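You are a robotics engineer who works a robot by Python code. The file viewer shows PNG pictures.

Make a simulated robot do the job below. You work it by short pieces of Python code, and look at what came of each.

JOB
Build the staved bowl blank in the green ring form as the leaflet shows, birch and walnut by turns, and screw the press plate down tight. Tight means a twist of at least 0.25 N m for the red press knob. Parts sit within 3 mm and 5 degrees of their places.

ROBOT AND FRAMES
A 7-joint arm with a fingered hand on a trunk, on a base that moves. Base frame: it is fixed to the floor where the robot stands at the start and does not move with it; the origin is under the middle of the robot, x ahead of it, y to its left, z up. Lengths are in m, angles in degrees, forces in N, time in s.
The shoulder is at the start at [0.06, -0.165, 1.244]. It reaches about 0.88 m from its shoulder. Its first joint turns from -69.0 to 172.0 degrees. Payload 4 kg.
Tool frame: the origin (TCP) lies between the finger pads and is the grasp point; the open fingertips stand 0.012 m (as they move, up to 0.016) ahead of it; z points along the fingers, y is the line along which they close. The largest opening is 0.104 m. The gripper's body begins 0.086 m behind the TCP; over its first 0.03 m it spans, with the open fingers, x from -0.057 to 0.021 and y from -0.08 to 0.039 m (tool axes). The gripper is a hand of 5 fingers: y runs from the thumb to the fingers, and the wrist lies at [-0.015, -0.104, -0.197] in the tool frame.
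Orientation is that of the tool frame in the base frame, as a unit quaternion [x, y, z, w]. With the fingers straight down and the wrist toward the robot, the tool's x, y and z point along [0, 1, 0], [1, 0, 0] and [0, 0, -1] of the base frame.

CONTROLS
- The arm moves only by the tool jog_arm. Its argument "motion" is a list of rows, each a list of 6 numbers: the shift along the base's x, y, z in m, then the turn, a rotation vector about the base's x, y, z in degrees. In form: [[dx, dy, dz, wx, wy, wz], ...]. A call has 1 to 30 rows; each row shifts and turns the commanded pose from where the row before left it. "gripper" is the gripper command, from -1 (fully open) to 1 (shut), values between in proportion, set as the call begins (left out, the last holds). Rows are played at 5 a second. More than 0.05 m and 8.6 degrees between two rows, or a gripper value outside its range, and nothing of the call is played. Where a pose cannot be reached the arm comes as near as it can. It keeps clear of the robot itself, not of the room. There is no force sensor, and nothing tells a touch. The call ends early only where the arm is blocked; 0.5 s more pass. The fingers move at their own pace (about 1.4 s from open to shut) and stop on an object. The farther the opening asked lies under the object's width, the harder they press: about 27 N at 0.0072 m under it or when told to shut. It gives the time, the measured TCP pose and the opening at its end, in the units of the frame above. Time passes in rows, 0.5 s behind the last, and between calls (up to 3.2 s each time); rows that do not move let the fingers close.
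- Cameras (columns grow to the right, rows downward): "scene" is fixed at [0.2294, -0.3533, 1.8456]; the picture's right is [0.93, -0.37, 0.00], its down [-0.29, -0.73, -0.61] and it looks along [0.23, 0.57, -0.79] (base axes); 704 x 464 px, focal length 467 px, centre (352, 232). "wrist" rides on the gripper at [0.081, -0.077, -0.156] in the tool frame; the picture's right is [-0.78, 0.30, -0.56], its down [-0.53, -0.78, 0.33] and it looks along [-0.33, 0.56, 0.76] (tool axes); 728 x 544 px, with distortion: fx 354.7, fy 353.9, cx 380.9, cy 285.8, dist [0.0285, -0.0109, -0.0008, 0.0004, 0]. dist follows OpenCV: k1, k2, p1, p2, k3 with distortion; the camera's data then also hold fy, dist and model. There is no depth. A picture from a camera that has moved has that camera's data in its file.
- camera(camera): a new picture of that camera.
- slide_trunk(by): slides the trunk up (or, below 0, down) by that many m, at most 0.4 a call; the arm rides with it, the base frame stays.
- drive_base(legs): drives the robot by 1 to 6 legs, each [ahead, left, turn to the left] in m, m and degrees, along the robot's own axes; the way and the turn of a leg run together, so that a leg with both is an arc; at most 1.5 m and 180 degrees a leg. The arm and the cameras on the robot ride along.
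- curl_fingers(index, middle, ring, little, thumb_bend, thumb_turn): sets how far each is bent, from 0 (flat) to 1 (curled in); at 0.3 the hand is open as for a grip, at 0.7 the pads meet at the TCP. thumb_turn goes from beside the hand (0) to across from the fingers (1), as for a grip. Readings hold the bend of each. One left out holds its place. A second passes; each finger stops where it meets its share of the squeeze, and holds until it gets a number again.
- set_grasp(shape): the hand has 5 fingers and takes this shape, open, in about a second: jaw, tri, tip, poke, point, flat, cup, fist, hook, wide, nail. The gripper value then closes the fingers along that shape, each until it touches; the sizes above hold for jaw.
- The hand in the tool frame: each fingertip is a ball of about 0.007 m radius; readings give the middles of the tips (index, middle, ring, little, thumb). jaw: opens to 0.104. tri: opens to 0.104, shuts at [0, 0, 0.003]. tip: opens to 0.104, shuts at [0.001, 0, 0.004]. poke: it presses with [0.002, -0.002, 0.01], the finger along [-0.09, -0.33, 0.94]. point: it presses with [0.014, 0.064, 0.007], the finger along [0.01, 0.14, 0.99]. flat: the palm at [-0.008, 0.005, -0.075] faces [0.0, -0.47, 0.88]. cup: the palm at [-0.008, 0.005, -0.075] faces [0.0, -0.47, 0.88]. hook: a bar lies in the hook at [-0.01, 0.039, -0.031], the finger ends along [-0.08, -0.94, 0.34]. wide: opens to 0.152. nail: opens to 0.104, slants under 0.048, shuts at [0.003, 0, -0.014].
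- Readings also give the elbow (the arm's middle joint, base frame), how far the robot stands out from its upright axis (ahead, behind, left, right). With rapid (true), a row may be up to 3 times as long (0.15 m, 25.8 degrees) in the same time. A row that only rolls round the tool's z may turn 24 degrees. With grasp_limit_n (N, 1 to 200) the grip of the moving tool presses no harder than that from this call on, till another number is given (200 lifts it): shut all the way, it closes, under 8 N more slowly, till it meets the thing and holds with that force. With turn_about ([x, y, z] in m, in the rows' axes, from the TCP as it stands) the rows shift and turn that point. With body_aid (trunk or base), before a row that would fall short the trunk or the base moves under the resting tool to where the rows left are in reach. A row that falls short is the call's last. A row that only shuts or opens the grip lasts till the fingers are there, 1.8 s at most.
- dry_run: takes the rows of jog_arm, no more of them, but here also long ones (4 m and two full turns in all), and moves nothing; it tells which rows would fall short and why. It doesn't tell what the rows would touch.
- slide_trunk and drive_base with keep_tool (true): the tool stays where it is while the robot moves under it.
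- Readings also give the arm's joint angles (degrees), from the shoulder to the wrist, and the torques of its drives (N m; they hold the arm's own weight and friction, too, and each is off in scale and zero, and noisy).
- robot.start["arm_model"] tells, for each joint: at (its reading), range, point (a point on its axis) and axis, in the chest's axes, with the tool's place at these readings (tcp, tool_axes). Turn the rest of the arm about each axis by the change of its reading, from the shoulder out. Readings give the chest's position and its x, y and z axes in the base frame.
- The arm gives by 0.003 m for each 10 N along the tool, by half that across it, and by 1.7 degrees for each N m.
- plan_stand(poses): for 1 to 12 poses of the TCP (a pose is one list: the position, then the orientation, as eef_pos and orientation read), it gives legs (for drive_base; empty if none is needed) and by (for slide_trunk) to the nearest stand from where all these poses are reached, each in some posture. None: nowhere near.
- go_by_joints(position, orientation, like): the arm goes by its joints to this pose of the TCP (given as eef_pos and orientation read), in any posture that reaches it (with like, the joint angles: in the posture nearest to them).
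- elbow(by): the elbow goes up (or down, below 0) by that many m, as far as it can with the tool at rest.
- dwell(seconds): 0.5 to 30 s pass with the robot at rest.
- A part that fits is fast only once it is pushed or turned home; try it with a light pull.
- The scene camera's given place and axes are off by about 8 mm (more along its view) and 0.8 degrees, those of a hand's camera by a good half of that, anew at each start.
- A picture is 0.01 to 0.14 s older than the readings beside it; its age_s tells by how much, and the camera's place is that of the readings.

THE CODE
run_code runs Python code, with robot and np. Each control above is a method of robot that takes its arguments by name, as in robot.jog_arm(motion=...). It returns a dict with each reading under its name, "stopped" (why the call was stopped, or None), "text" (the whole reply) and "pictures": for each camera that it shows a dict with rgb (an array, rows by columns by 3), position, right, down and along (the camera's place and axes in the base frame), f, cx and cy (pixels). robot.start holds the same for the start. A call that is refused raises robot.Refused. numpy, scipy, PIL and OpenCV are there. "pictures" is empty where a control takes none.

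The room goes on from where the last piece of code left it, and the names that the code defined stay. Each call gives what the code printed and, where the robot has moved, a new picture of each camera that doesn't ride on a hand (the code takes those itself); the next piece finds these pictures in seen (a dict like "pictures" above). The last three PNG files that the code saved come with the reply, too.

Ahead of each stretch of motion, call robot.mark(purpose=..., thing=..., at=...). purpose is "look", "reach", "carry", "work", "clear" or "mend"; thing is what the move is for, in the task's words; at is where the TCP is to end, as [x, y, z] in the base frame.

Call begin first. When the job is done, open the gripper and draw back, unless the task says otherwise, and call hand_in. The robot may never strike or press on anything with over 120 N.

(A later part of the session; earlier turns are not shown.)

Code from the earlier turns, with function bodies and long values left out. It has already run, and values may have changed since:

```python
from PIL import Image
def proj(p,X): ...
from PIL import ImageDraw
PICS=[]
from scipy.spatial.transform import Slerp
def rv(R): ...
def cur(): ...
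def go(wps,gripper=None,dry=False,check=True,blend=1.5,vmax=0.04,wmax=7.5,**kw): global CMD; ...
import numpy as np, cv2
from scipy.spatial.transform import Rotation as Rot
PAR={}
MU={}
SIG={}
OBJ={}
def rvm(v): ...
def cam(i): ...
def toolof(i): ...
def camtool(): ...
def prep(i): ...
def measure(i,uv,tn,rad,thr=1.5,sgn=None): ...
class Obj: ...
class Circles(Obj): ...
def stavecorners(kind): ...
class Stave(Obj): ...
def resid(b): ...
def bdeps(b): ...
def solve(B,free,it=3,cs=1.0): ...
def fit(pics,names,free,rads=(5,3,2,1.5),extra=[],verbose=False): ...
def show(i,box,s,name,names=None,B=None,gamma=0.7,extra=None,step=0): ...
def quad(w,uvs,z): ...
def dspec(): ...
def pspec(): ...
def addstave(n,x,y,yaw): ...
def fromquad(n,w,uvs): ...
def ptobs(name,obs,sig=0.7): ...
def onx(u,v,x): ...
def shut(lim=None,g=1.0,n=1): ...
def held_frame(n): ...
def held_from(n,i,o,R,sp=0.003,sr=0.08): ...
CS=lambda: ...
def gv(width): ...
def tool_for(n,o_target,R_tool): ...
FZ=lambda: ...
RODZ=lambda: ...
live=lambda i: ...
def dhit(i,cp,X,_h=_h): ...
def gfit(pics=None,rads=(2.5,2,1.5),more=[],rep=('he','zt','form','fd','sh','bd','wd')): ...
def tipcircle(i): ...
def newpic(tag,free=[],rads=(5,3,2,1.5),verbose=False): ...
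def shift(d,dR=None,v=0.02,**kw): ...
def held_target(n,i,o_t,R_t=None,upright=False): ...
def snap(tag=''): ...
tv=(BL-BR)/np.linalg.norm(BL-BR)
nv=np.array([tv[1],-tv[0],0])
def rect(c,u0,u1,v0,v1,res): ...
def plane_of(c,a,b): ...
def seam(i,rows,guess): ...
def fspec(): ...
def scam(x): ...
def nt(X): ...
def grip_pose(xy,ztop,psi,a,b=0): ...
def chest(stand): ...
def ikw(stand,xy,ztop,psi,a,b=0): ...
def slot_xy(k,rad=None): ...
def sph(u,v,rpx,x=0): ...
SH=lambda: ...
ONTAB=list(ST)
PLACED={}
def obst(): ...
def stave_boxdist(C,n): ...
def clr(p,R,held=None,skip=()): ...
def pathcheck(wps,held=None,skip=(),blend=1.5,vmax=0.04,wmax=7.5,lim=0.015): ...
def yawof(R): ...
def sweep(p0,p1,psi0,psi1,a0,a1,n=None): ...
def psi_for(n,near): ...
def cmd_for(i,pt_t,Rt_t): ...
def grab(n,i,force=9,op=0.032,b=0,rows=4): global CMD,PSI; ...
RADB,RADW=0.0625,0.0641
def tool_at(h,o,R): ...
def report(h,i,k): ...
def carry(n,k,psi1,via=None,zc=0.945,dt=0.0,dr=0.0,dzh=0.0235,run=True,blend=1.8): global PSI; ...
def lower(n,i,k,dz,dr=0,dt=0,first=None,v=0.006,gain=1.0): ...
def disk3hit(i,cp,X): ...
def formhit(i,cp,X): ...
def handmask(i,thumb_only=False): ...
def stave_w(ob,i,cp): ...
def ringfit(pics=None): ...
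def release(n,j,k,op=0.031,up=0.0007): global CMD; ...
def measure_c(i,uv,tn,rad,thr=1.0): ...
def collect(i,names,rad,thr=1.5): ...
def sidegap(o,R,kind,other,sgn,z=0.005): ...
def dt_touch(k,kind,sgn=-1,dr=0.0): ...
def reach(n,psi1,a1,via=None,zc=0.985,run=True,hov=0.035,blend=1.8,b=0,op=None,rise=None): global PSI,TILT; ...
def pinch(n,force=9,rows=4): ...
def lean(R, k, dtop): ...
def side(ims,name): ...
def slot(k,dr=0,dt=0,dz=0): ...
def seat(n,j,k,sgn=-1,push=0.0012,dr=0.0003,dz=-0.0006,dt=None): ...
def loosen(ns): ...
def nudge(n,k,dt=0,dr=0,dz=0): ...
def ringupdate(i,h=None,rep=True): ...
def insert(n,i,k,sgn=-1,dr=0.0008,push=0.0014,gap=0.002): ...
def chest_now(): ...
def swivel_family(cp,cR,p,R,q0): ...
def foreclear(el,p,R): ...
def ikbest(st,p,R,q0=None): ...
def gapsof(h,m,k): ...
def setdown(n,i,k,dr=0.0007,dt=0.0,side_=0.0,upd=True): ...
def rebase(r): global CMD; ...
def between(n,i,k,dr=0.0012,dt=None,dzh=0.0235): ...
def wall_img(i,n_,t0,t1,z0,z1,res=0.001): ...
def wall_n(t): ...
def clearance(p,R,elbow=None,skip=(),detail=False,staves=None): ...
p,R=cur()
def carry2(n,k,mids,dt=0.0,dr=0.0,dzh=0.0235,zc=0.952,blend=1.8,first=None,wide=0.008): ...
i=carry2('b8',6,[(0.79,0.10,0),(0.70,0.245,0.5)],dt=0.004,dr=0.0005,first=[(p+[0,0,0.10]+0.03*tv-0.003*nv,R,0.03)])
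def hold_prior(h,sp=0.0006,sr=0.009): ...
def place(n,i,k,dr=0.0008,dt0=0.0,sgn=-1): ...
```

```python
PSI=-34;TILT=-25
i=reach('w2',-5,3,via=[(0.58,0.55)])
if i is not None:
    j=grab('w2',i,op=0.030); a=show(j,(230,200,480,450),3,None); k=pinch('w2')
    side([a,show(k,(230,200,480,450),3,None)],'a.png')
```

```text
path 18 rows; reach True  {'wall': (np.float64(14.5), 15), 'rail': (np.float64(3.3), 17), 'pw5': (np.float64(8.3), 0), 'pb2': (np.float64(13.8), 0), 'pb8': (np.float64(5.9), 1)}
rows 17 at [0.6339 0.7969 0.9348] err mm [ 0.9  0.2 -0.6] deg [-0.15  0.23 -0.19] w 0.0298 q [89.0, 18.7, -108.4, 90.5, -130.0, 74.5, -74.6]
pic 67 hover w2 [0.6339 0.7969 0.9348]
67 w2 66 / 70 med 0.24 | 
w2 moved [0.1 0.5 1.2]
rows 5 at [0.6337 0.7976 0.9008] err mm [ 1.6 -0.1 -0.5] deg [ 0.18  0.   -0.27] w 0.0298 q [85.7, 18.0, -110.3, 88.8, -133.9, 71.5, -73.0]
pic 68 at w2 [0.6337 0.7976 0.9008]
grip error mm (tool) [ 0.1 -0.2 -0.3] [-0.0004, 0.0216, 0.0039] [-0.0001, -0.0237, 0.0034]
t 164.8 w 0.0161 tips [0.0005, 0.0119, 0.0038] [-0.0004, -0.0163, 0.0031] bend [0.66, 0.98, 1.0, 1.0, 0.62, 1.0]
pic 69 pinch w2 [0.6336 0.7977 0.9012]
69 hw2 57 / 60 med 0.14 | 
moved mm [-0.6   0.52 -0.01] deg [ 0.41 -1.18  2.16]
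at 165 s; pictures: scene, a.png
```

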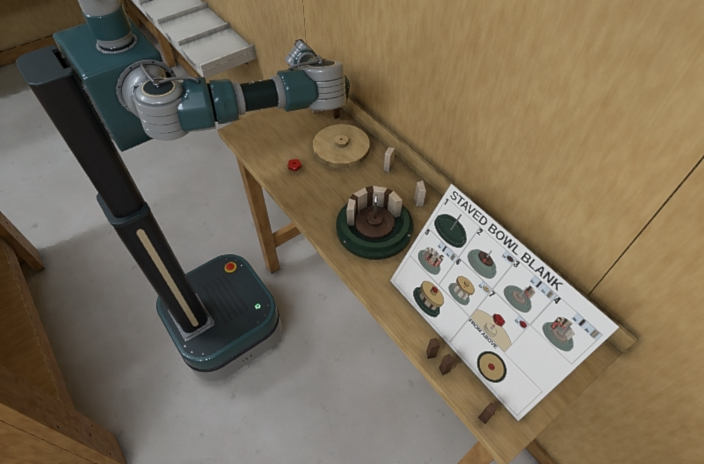

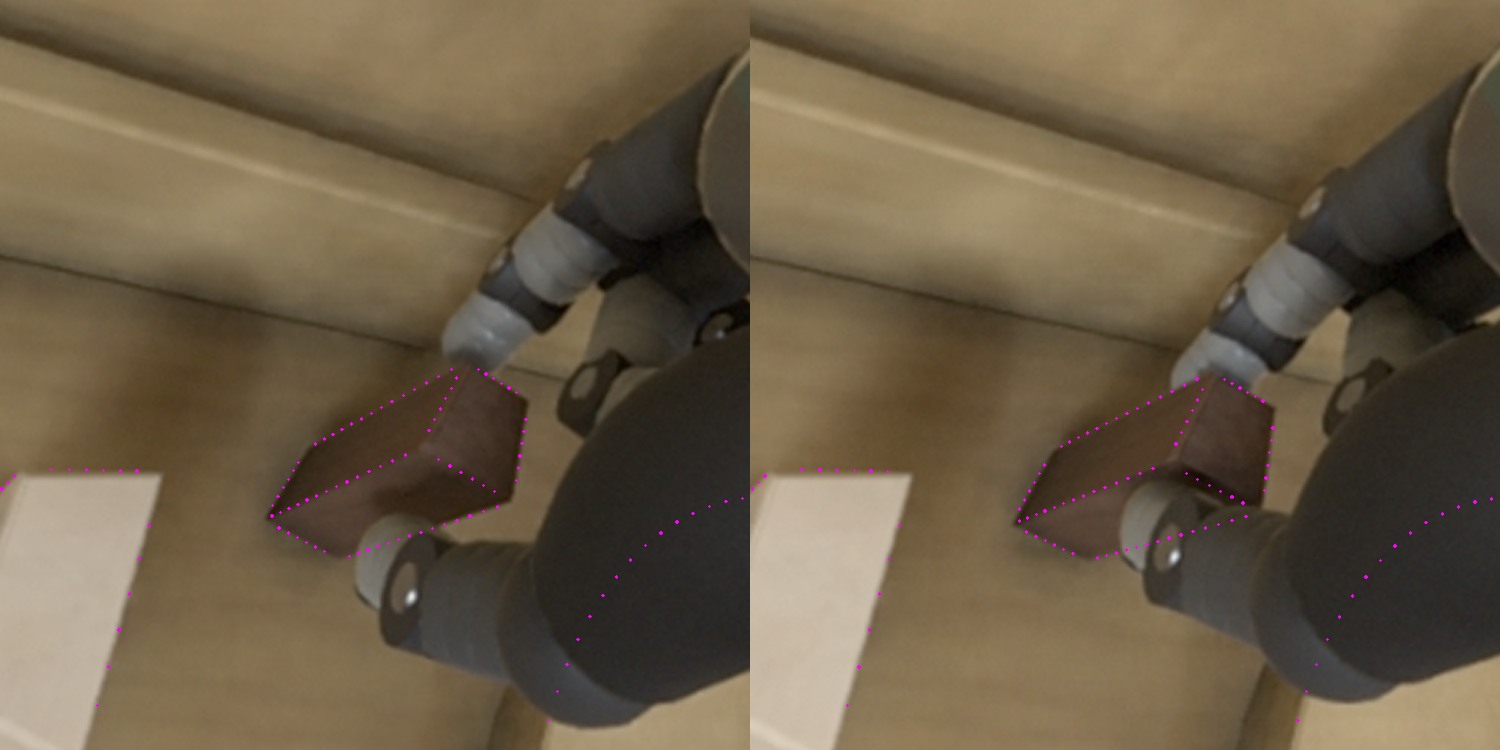

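```python
i=carry2('w2',7,[(0.66,0.33,0.6)],dt=0.0035,dr=0.0005)
if i is not None:
    a=show(i,(200,200,480,460),2.8,None); m,good=place('w2',i,7); PSI=-7.5
    side([a,show(len(PICS)-1,(200,200,480,460),2.8,None,names=[])],'a.png')
```

```text
path 22 rows; reach True  {'rail': (np.float64(5.5), 0), 'rod': (np.float64(10.6), 21), 'pb8': (np.float64(11.2), 21), 'h-pb8': (np.float64(3.6), 21), 'h-ring': (np.float64(5.3), 21)}
rows 22 at [0.5043 0.3318 0.9405] err mm [ 1.  -0.6 -1.4] deg [-0.26  0.06 -0.24] w 0.0146 q [102.5, 109.4, -122.1, 130.1, -136.4, 53.0, -120.6]
pic 70 over slot 7 [0.5043 0.3318 0.9405]
hw2 slot 7: foot rad -0.82 tan 5.49 z 23.38 | top rad -0.85 tan 4.66 | yaw 2.24
in hand change [ -1.1   0.4  -0.   -1.  -11.7  13.8]
ring (rad,tan,yaw): 0:(1.5,-2.3,-0.1) 1:(1.5,-3.1,0.2) 2:(1.2,-3.5,0.7) 3:(0.8,-4.8,2.8) 4:(0.4,-1.3,0.8) 5:(2.0,-0.1,-2.0) 6:(1.0,-0.7,-0.9) disk [-0.7 -0.8]
hw2 slot 7: foot rad -0.90 tan 5.26 z 23.46 | top rad -0.96 tan 4.25 | yaw 2.21
touch at -1.2 aim 0.0
rows 9 at [0.5032 0.3373 0.918 ] err mm [1.1 0.5 0. ] deg [ 0.16 -0.29  0.32] w 0.0145 q [101.9, 107.8, -126.0, 129.3, -141.5, 50.3, -114.0]
pic 71 down 7 [0.5032 0.3373 0.918 ]
hw2 slot 7: foot rad 0.22 tan -0.61 z 0.30 | top rad 0.24 tan -0.60 | yaw 0.47
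pb8 slot 6: foot rad 0.98 tan -0.60 z 0.05 | top rad 0.93 tan -0.61 | yaw -1.69
in hand change [ 0.1  0.1 -0.   2.  -5.4  1.1] dtq -1.8 gaps {-1: [np.float64(0.5), np.float64(0.5)]}
pic 72 let go 7 [0.5038 0.3375 0.917 ]
pb8 slot 6: foot rad 0.94 tan -0.55 z 0.00 | top rad 0.89 tan -0.62 | yaw -1.68
pw2 slot 7: foot rad 0.15 tan -0.83 z 0.03 | top rad 0.05 tan -0.92 | yaw 1.21
w 0.0328
ring (rad,tan,yaw): 0:(1.5,-2.3,-0.1) 1:(1.4,-2.9,-0.5) 2:(1.2,-3.4,0.6) 3:(0.9,-4.7,2.5) 4:(0.4,-1.3,0.8) 5:(1.9,-0.2,-0.5) 6:(1.0,-0.6,-1.2) 7:(0.0,-0.9,2.9) disk [-0.7 -1. ]
at 174 s; pictures: scene, a.png
```

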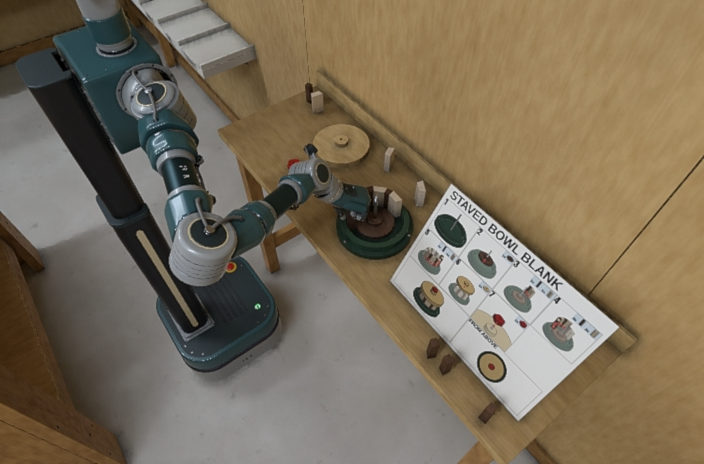

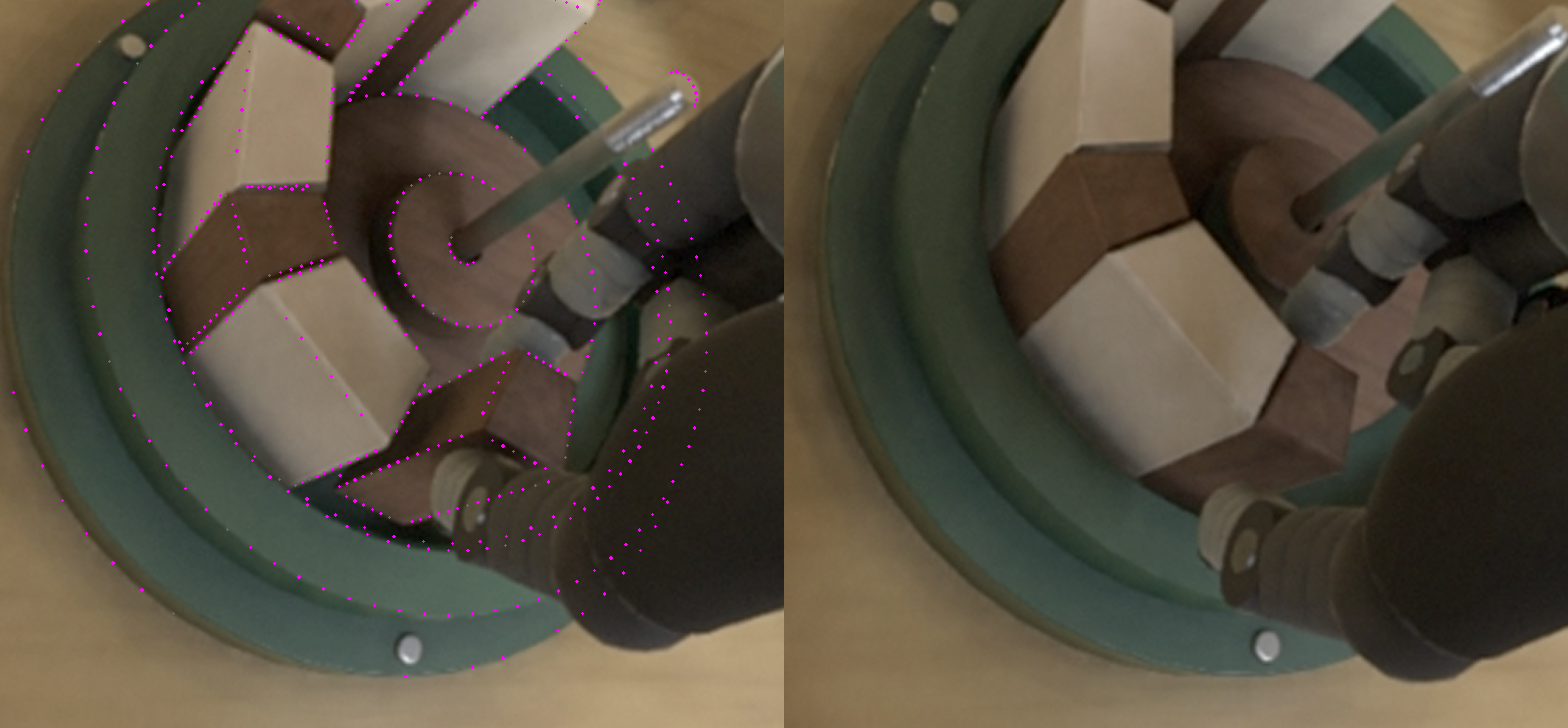

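```python
i=reach('w1',-57,12,via=[(0.50,0.56),(0.53,0.80)])
if i is not None:
    j=grab('w1',i,op=0.030); a=show(j,(230,200,480,450),3,None); k=pinch('w1',force=12)
    side([a,show(k,(230,200,480,450),3,None)],'a.png')
```

```text
path 22 rows; reach True  {'rod': (np.float64(12.3), 0), 'b1': (np.float64(9.8), 21), 'pb8': (np.float64(3.4), 0), 'pw2': (np.float64(4.5), 0)}
rows 21 at [0.5747 0.9066 0.9345] err mm [ 0.3  0.4 -0.7] deg [-0.1   0.12 -0.02] w 0.0328 q [80.6, -11.0, -99.0, 61.6, -124.4, 104.7, -31.2]
pic 73 hover w1 [0.5747 0.9066 0.9345]
73 w1 62 / 66 med 0.37 | 
w1 moved [0.3 0.3 1.1]
rows 5 at [0.5755 0.9081 0.9043] err mm [ 1.1 -0.1  1.9] deg [-0.22  0.15 -0.09] w 0.0313 q [75.7, -11.7, -97.7, 58.7, -130.0, 103.1, -32.9]
pic 74 at w1 [0.5755 0.9081 0.9043]
grip error mm (tool) [-0.3  0.4  1.3] [0.0011, 0.0219, 0.0042] [0.0, -0.0224, 0.0035]
t 182.9 w 0.0147 tips [0.001, 0.0148, 0.0042] [-0.0002, -0.0143, 0.003] bend [0.64, 0.99, 1.0, 1.0, 0.64, 1.0]
pic 75 pinch w1 [0.5756 0.9078 0.9041]
75 hw1 56 / 59 med 0.20 | 
moved mm [-0.34  1.85  0.09] deg [1.04 0.58 1.82]
at 183 s; pictures: scene, a.png
```

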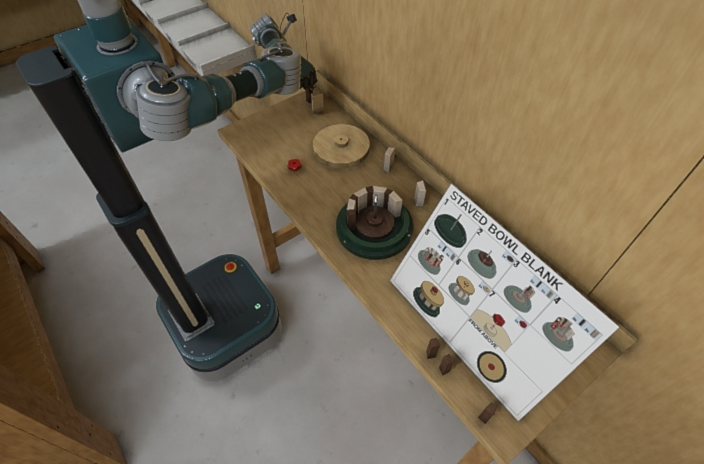

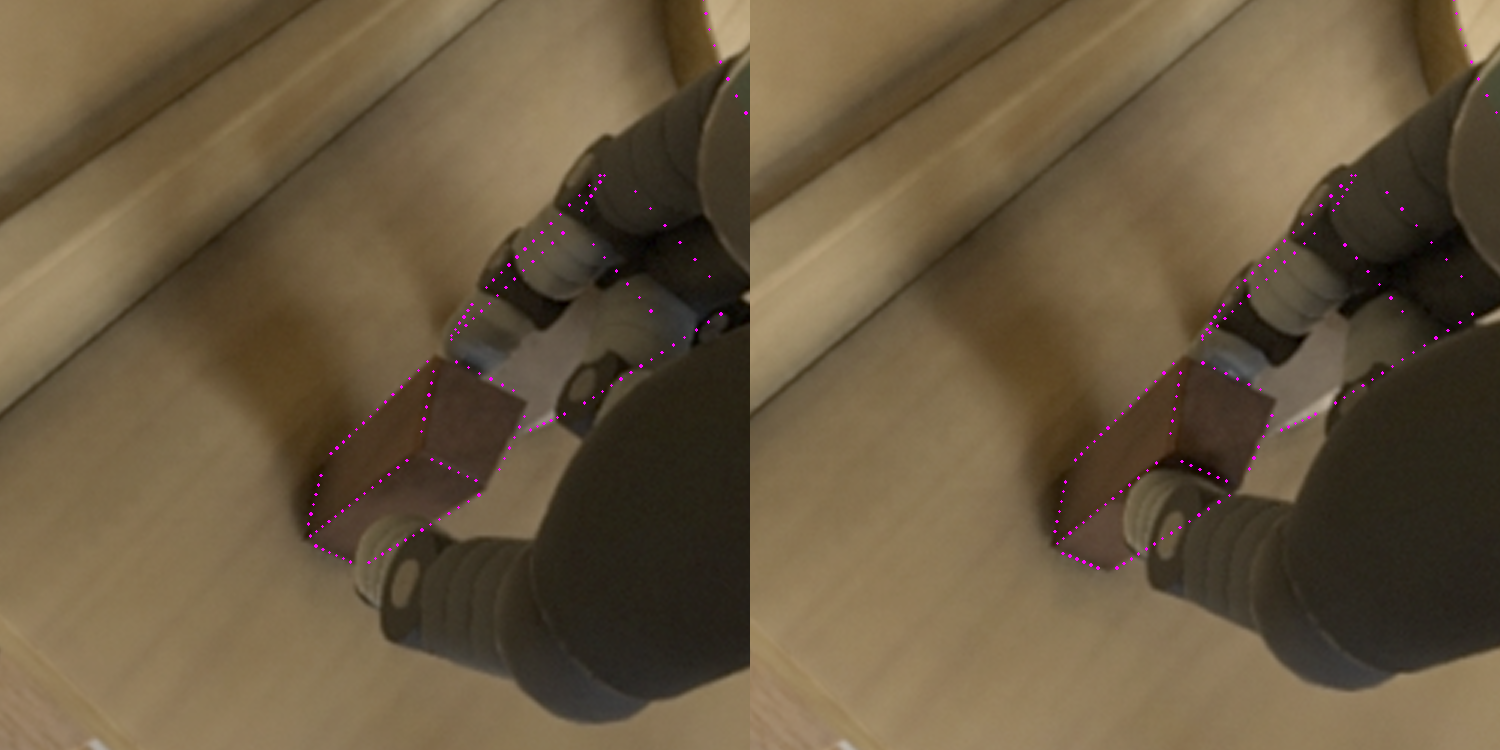

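```python
i=carry2('w1',15,[(0.72,0.35,0.7)],dt=-0.007,dr=0.0005,wide=-0.008)
if i is not None:
    ringupdate(i,'hw1'); report('hw1',i,15); print('touch',dt_touch(15,'w',1,0.0008))
    show(i,(100,150,500,544),3.3,'a.png')
```

```text
path 24 rows; reach True  {'h-pb4': (np.float64(4.7), 23), 'h-ring': (np.float64(5.3), 23)}
rows 24 at [0.6291 0.3114 0.9415] err mm [ 0.9  0.1 -1.7] deg [ 0.02 -0.28  0.18] w 0.0148 q [90.2, 93.2, -110.1, 107.8, -128.1, 40.0, -111.0]
pic 76 over slot 15 [0.6291 0.3114 0.9415]
hw1 slot 15: foot rad 0.88 tan -5.95 z 23.15 | top rad 1.86 tan -6.68 | yaw -8.27
in hand change [ 1.2 -0.8  0.  10.3  2.3 42.6]
ring (rad,tan,yaw): 0:(1.5,-2.8,0.5) 1:(1.0,-2.6,-1.0) 2:(1.2,-3.6,0.7) 3:(1.1,-4.5,2.0) 4:(0.6,-1.4,1.3) 5:(1.9,-0.2,-0.5) 6:(1.0,-0.6,-1.2) 7:(0.0,-0.9,2.9) disk [-1.2 -1. ]
hw1 slot 15: foot rad 0.67 tan -5.92 z 23.36 | top rad 1.65 tan -6.60 | yaw -8.30
touch -0.0021667090677260107
at 189 s; pictures: scene, a.png
```

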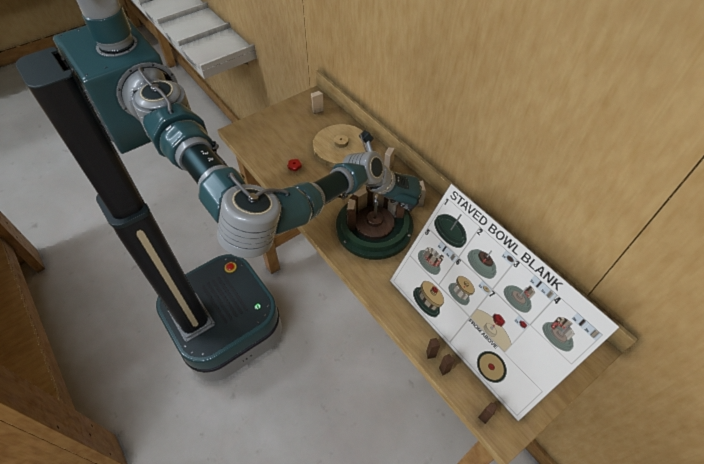

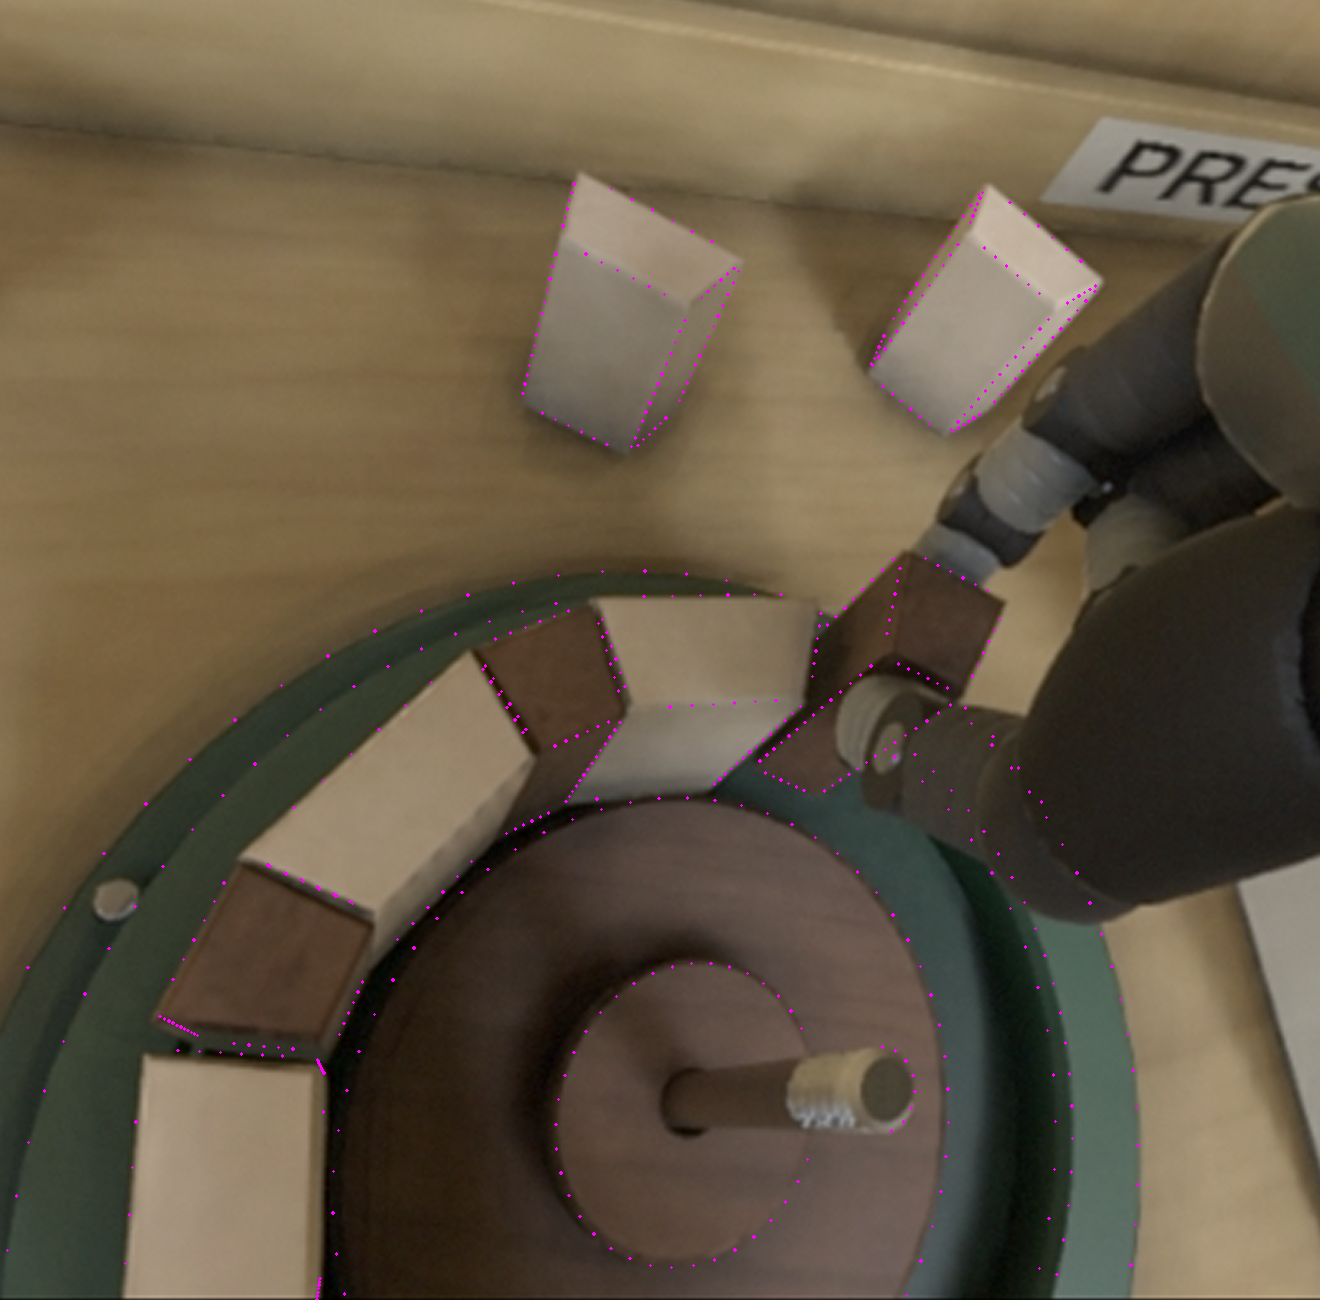

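```python
def shit(s,i,cp,X):
    N,Q=s.faces(i); D=cp-X; num=((Q*N).sum(1)+np.array([0.0008]*5+[-0.0012]))[None]-X@N.T; den=D@N.T
    with np.errstate(divide='ignore',invalid='ignore'): t=num/den
    lo=np.where(den<0,t,-np.inf).max(1); hi=np.where(den>0,t,np.inf).min(1)
    return (hi>lo)&(hi*np.linalg.norm(D,axis=1)>0.005)
Stave.hit=shit
ringupdate(i,'hw1'); ringupdate(i,'hw1'); hold_prior('hw1'); h='hw1'
def at(k,dr,dt,dz,top=0): o,R=slot(k,dr,dt,dz); return o,lean(R,k,top)
robot.mark(purpose='work',thing='walnut stave and the first four staves',at=tool_at(h,*slot(15))[0].tolist())
wps=[(*held_target(h,i,*at(15,0.0005,-0.005,0.021)),0.002),(*held_target(h,i,*at(15,0.0006,-0.0045,0.0015,-0.001)),0.006),(*held_target(h,i,*at(15,0.0008,0.0012,0.001,-0.0012)),0.0012)]
r=go(wps,check=False,blend=1.0)
hold_prior(h,0.0015,0.03)
for q in range(4): PAR[PLACED[q]][1]+=0.002; PAR[PLACED[q]][5]+=0.03
loosen(PLACED.values()); m,sd,B=newpic('pushed',[h]+list(PLACED.values()),rads=(4,3,2,1.5)); ringupdate(m,h); report(h,m,15); print((PAR[h]-MU[h])*1e3,gapsof(h,m,15))
show(m,(80,150,480,544),3.3,'a.png')
```

```text
ring (rad,tan,yaw): 0:(1.5,-2.8,0.6) 1:(0.9,-2.2,-1.7) 2:(1.1,-3.9,0.8) 3:(1.1,-4.4,1.9) 4:(0.6,-1.4,1.8) 5:(1.9,-0.2,-0.5) 6:(1.0,-0.6,-1.2) 7:(0.0,-0.9,2.9) disk [-1.7 -0.7]
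ring (rad,tan,yaw): 0:(1.5,-2.8,0.8) 1:(0.9,-2.1,-2.1) 2:(1.1,-4.0,0.8) 3:(1.1,-4.4,1.8) 4:(0.6,-1.5,2.2) 5:(1.9,-0.2,-0.5) 6:(1.0,-0.6,-1.2) 7:(0.0,-0.9,2.9) disk [-1.9 -0.4]
rows 11 at [0.6298 0.3169 0.9205] err mm [ 1.  -1.1 -0.3] deg [-0.23 -0.29 -0.37] w 0.0143 q [87.0, 92.2, -111.2, 104.5, -123.9, 30.5, -121.4]
pic 77 pushed [0.6298 0.3169 0.9205]
ring (rad,tan,yaw): 0:(2.3,-1.7,1.2) 1:(1.2,-1.3,-0.8) 2:(1.6,-2.5,0.2) 3:(1.1,-3.7,2.2) 4:(0.3,-1.4,2.1) 5:(1.9,-0.2,-0.5) 6:(1.0,-0.6,-1.2) 7:(0.0,-0.9,2.9) disk [-1.7 -0.5]
hw1 slot 15: foot rad 0.32 tan -0.04 z 1.57 | top rad 0.26 tan 0.13 | yaw -1.01
[ -0.24146481  -0.34051385  -0.03087526  -4.21182385 -14.37403361  26.66421641] {1: [np.float64(-0.9), np.float64(-1.0)]}
at 191 s; pictures: scene, a.png
```

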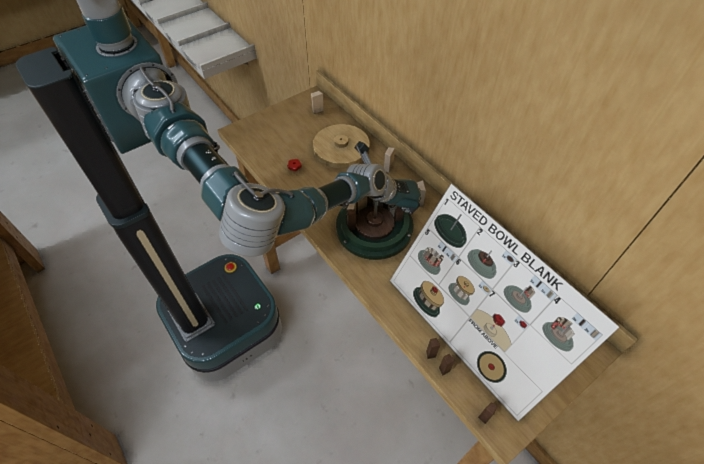

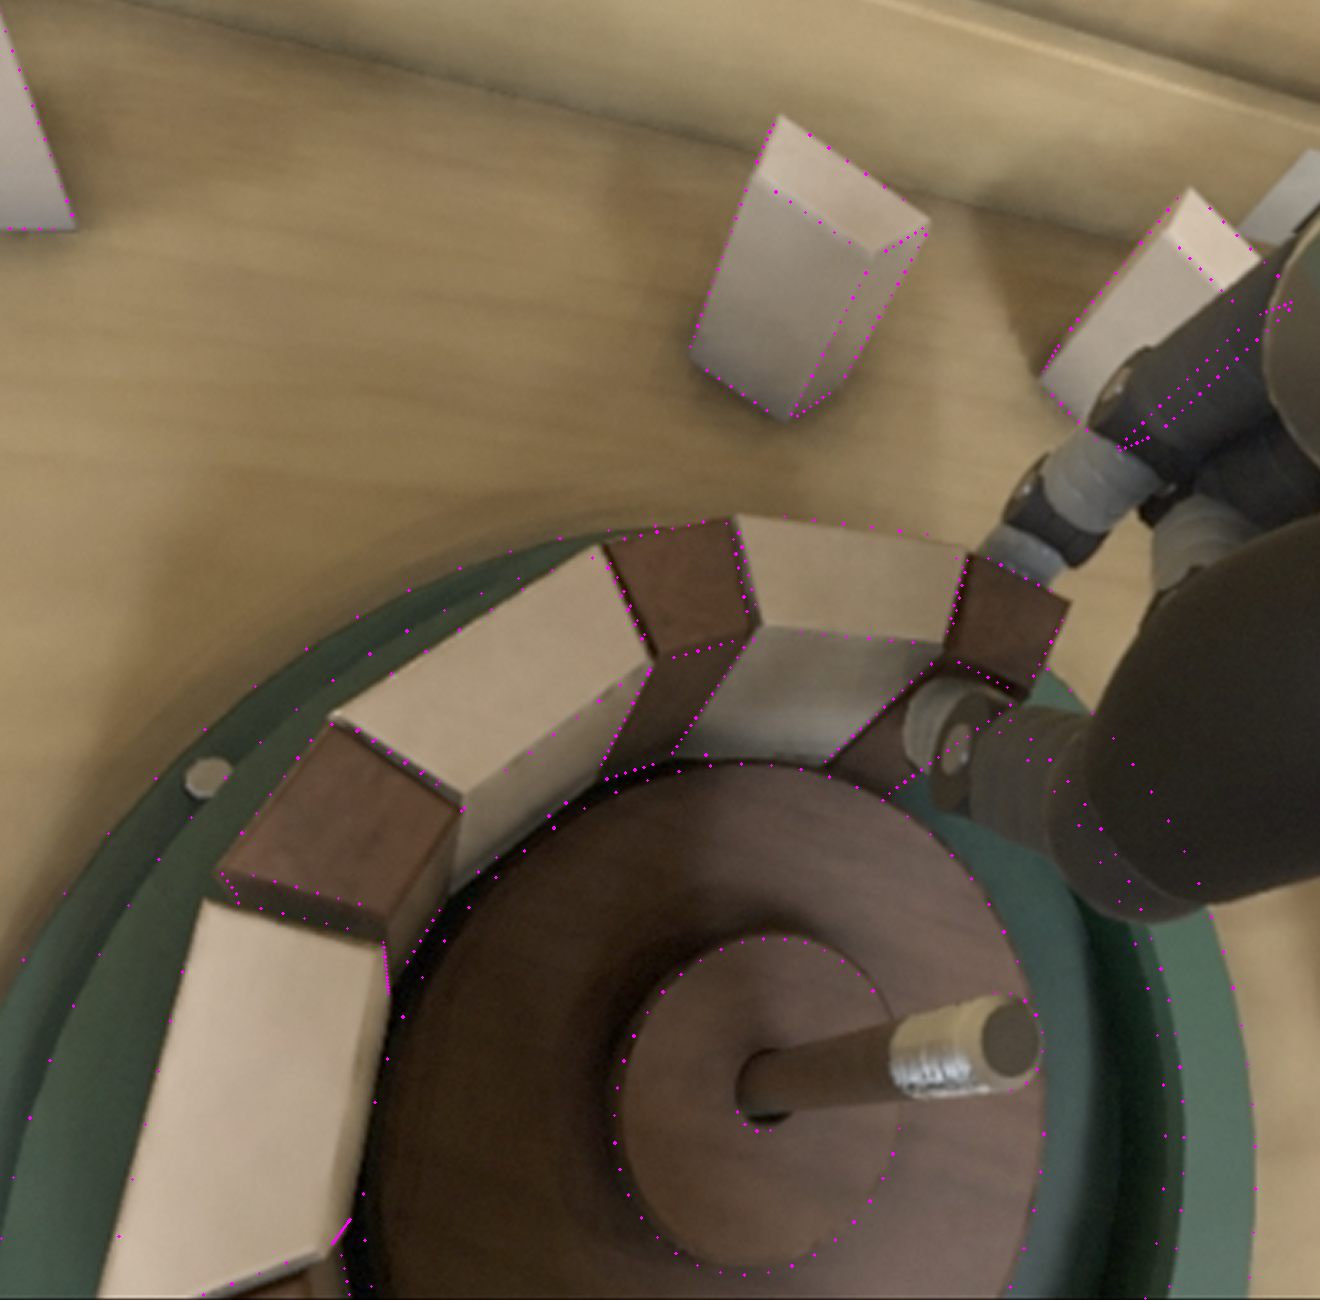

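```python
o,R=OBJ[h].frame(m); p,Rc=cur(); T=slot(15)[1]
pa=p+T@[0,0.0026,-0.0006]; pb=p+T@[0.0001,0.0004,-0.0008]; pc=pb+[0,0,-0.0013]
r=go([(pa,Rc,0.0009),(pa,Rc,0.0009),(pb,Rc,0.0012),(pc,Rc,0.0012)],check=False,blend=1.0)
hold_prior(h,0.0015,0.03)
for q in range(4): PAR[PLACED[q]][1]+=0.0017; PAR[PLACED[q]][5]+=0.027
loosen(PLACED.values()); m,sd,B=newpic('pushed',[h]+list(PLACED.values()),rads=(4,3,2,1.5)); ringupdate(m,h); report(h,m,15); print((PAR[h]-MU[h])*1e3,gapsof(h,m,15),r['joint torques'])
show(m,(80,150,480,544),3.3,'a.png')
```

```text
rows 7 at [0.6314 0.3192 0.919 ] err mm [2.5 0.8 0.3] deg [-0.08 -0.18  0.06] w 0.0144 q [86.7, 91.7, -111.1, 104.0, -123.2, 29.9, -122.2]
pic 78 pushed [0.6314 0.3192 0.919 ]
ring (rad,tan,yaw): 0:(2.3,-0.2,0.3) 1:(1.5,0.3,-0.8) 2:(1.8,-0.7,0.1) 3:(1.5,-2.3,2.3) 4:(0.5,-0.0,-1.6) 5:(1.9,-0.2,-0.5) 6:(1.0,-0.6,-1.2) 7:(0.0,-0.9,2.9) disk [-1.5 -0.5]
hw1 slot 15: foot rad 1.21 tan 1.12 z 0.27 | top rad 1.62 tan 1.42 | yaw -0.04
[-0.72481003 -0.10463077 -0.03543355  8.46302736 -2.56336039 -6.3473949 ] {1: [np.float64(-0.4), np.float64(-0.6)]} [6.29, -0.41, 7.17, 0.17, -0.22, -0.16, -0.15]
at 193 s; pictures: scene, a.png
```

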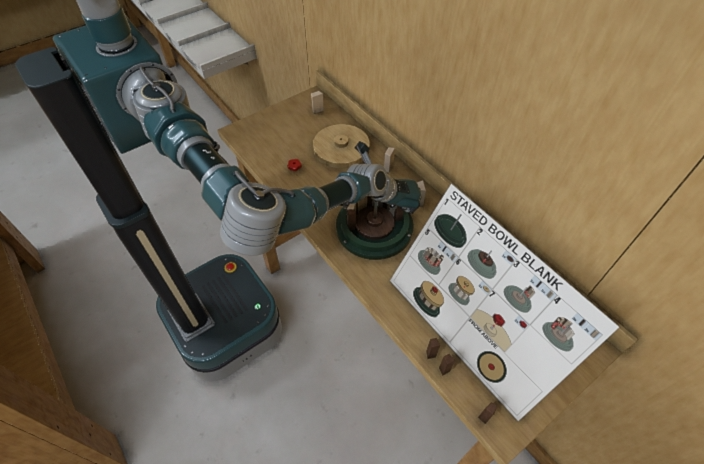

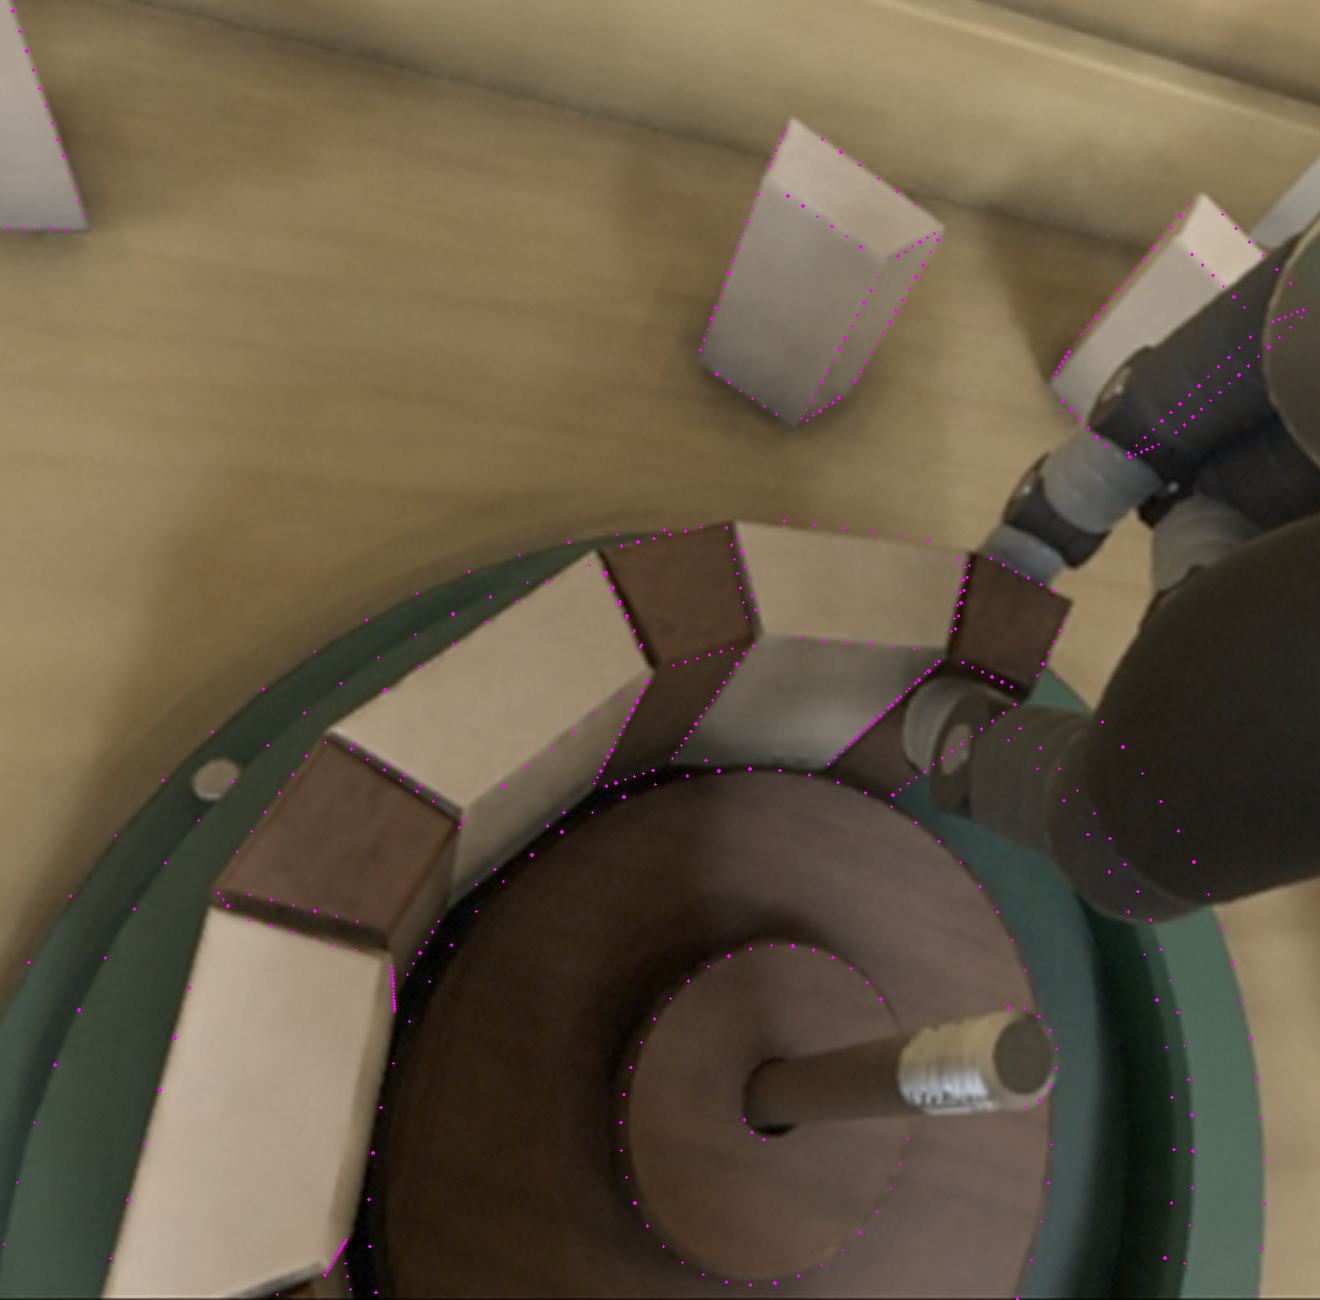

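```python
def topview(i,name=None,res=0.00015,half=0.085,z=None,fitted=False,gamma=0.7,dr=0.0004):
    z=z or FZ()+SH(); n_=int(2*half/res); U,V=np.meshgrid(half-np.arange(n_)*res,half-np.arange(n_)*res)
    X=np.r_[PAR['form'],z]+V[...,None]*nv+U[...,None]*tv; c=cam(i) if isinstance(i,(int,np.integer)) else i
    uv=proj(c,X.reshape(-1,3)).reshape(n_,n_,2).astype(np.float32)
    a=cv2.remap((255*(c['rgb']/255.)**gamma).astype(np.uint8),uv[...,0],uv[...,1],cv2.INTER_CUBIC); im=Image.fromarray(a); d=ImageDraw.Draw(im)
    def px(P): P=P[:,:2]-PAR['form']; return [((half-q@tv[:2])/res,(half-q@nv[:2])/res) for q in P]
    for k in range(16):
        o,R=slot(k,dr); K=np.c_[stavecorners('b' if k%2==0 else 'w'),np.zeros(4)]@R.T+o; q=px(K); d.line(q+q[:1],fill=(0,255,255)); d.text(px(o[None])[0],str(k),fill=(255,255,0))
    if name: im.save(name)
    return im
topview(m,'a.png'); topview(70,'b.png')
```

```text
at 193 s; pictures: a.png, b.png
```

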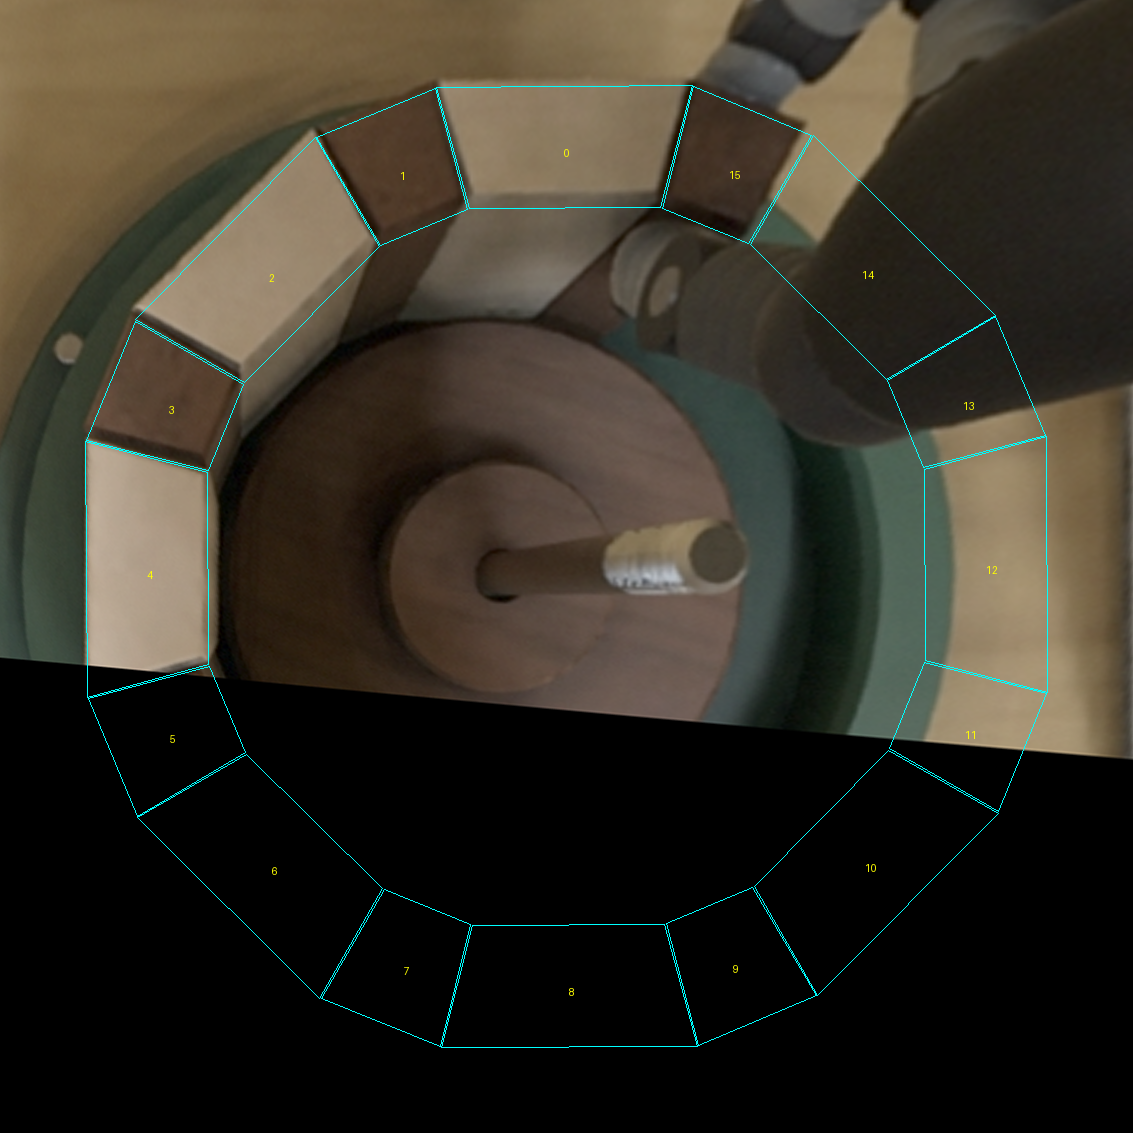

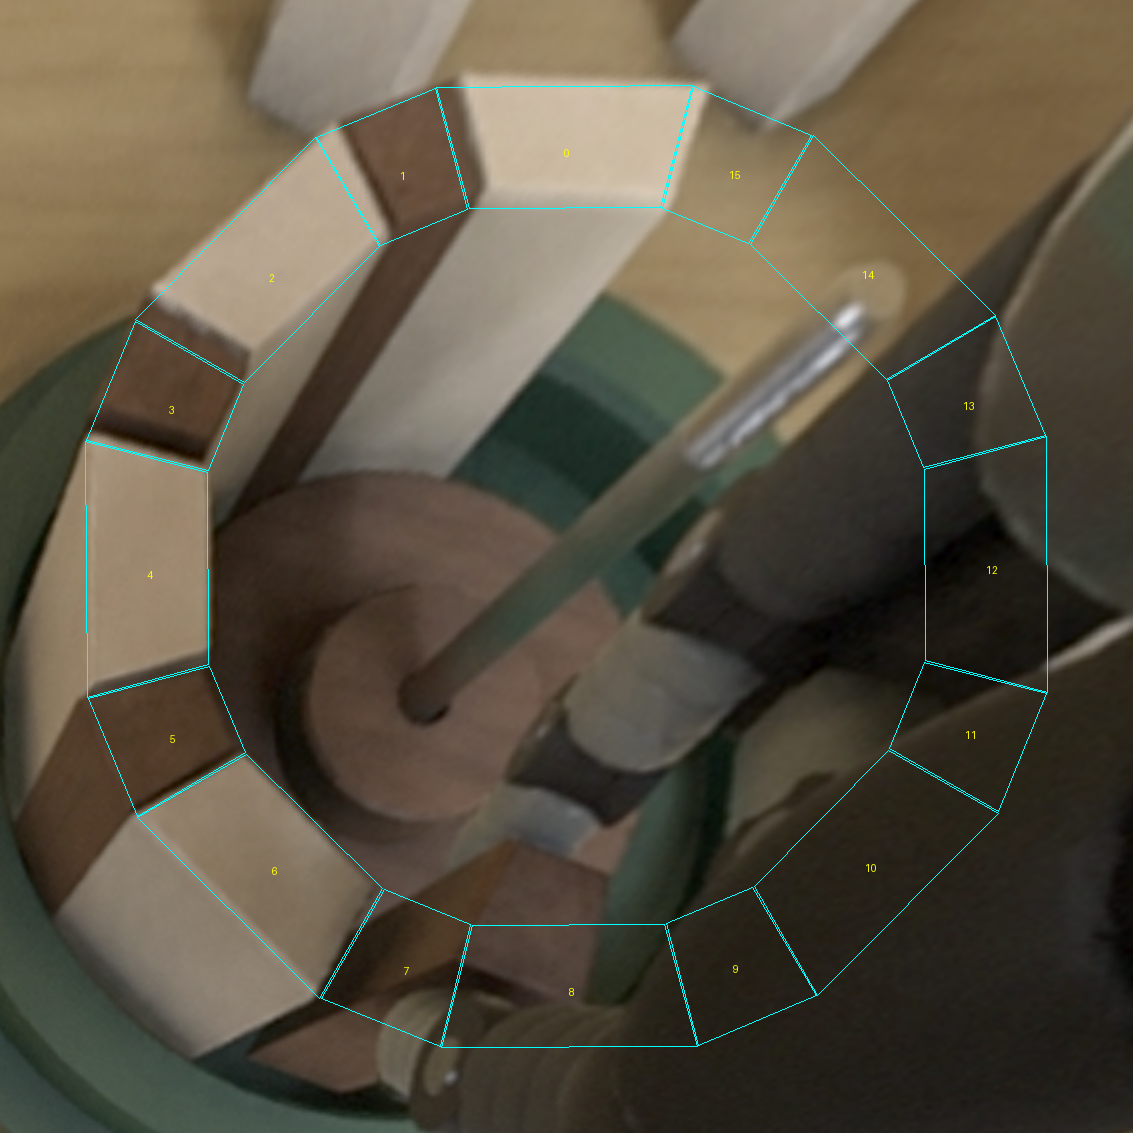

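```python
import inspect
i=release('w1',m,15,up=0.0004); ringupdate(i); PSI=-7.5; TILT=12
print(ONTAB, nt(cur()[0]) )
reach('b1',-83,20,via=[(0.70*nv+0.40*tv)[:2]],run=False)
```

```text
pic 79 let go 15 [0.6302 0.3178 0.9173]
pb4 slot 0: foot rad 2.37 tan -0.22 z 0.01 | top rad 2.46 tan -0.16 | yaw 0.11
pw1 slot 15: foot rad 1.30 tan 1.14 z 0.09 | top rad 1.26 tan 1.12 | yaw -0.29
w 0.0297
ring (rad,tan,yaw): 0:(2.4,-0.2,0.3) 1:(1.5,0.2,-0.8) 2:(1.8,-0.7,0.1) 3:(1.5,-2.3,2.3) 4:(0.6,-0.0,-1.7) 5:(1.9,-0.2,-0.5) 6:(1.0,-0.6,-1.2) 7:(0.0,-0.9,2.9) 15:(1.3,1.2,-1.4) disk [-1.2 -0.7]
['b1', 'b6', 'b7', 'b5', 'w6', 'w7', 'w8'] [[0.68913226 0.14840909]]
path 20 rows; reach True  {'rod': (np.float64(11.2), 0), 'pb4': (np.float64(5.3), 0), 'pw1': (np.float64(5.7), 1)}
at 195 s; pictures: scene
```

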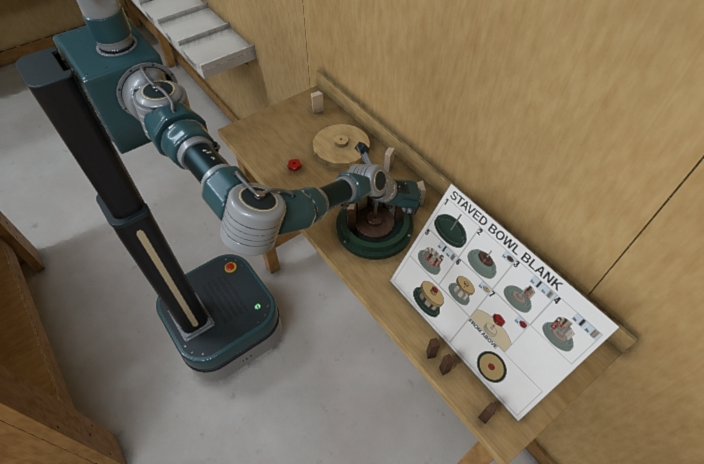

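```python
Image.fromarray(PICS[79]['rgb']).resize((1456,1088),Image.LANCZOS).save('a.png'); topview(79,'b.png')
print(RADB,RADW,stavecorners('b'),stavecorners('w'),PAR['form'],PAR['disk3'],PAR['zt'])
```

```text
0.0625 0.0641 [[-0.00912895 -0.01435247]
 [ 0.00912895 -0.01921472]
 [ 0.00912895  0.01921472]
 [-0.00912895  0.01435247]] [[-0.00930761 -0.00700889]
 [ 0.00930761 -0.009618  ]
 [ 0.00930761  0.009618  ]
 [-0.00930761  0.00700889]] [0.56490998 0.3283509 ] [0.56373159 0.32763493 0.01750246] [0.84232711]
at 195 s; pictures: a.png, b.png
```

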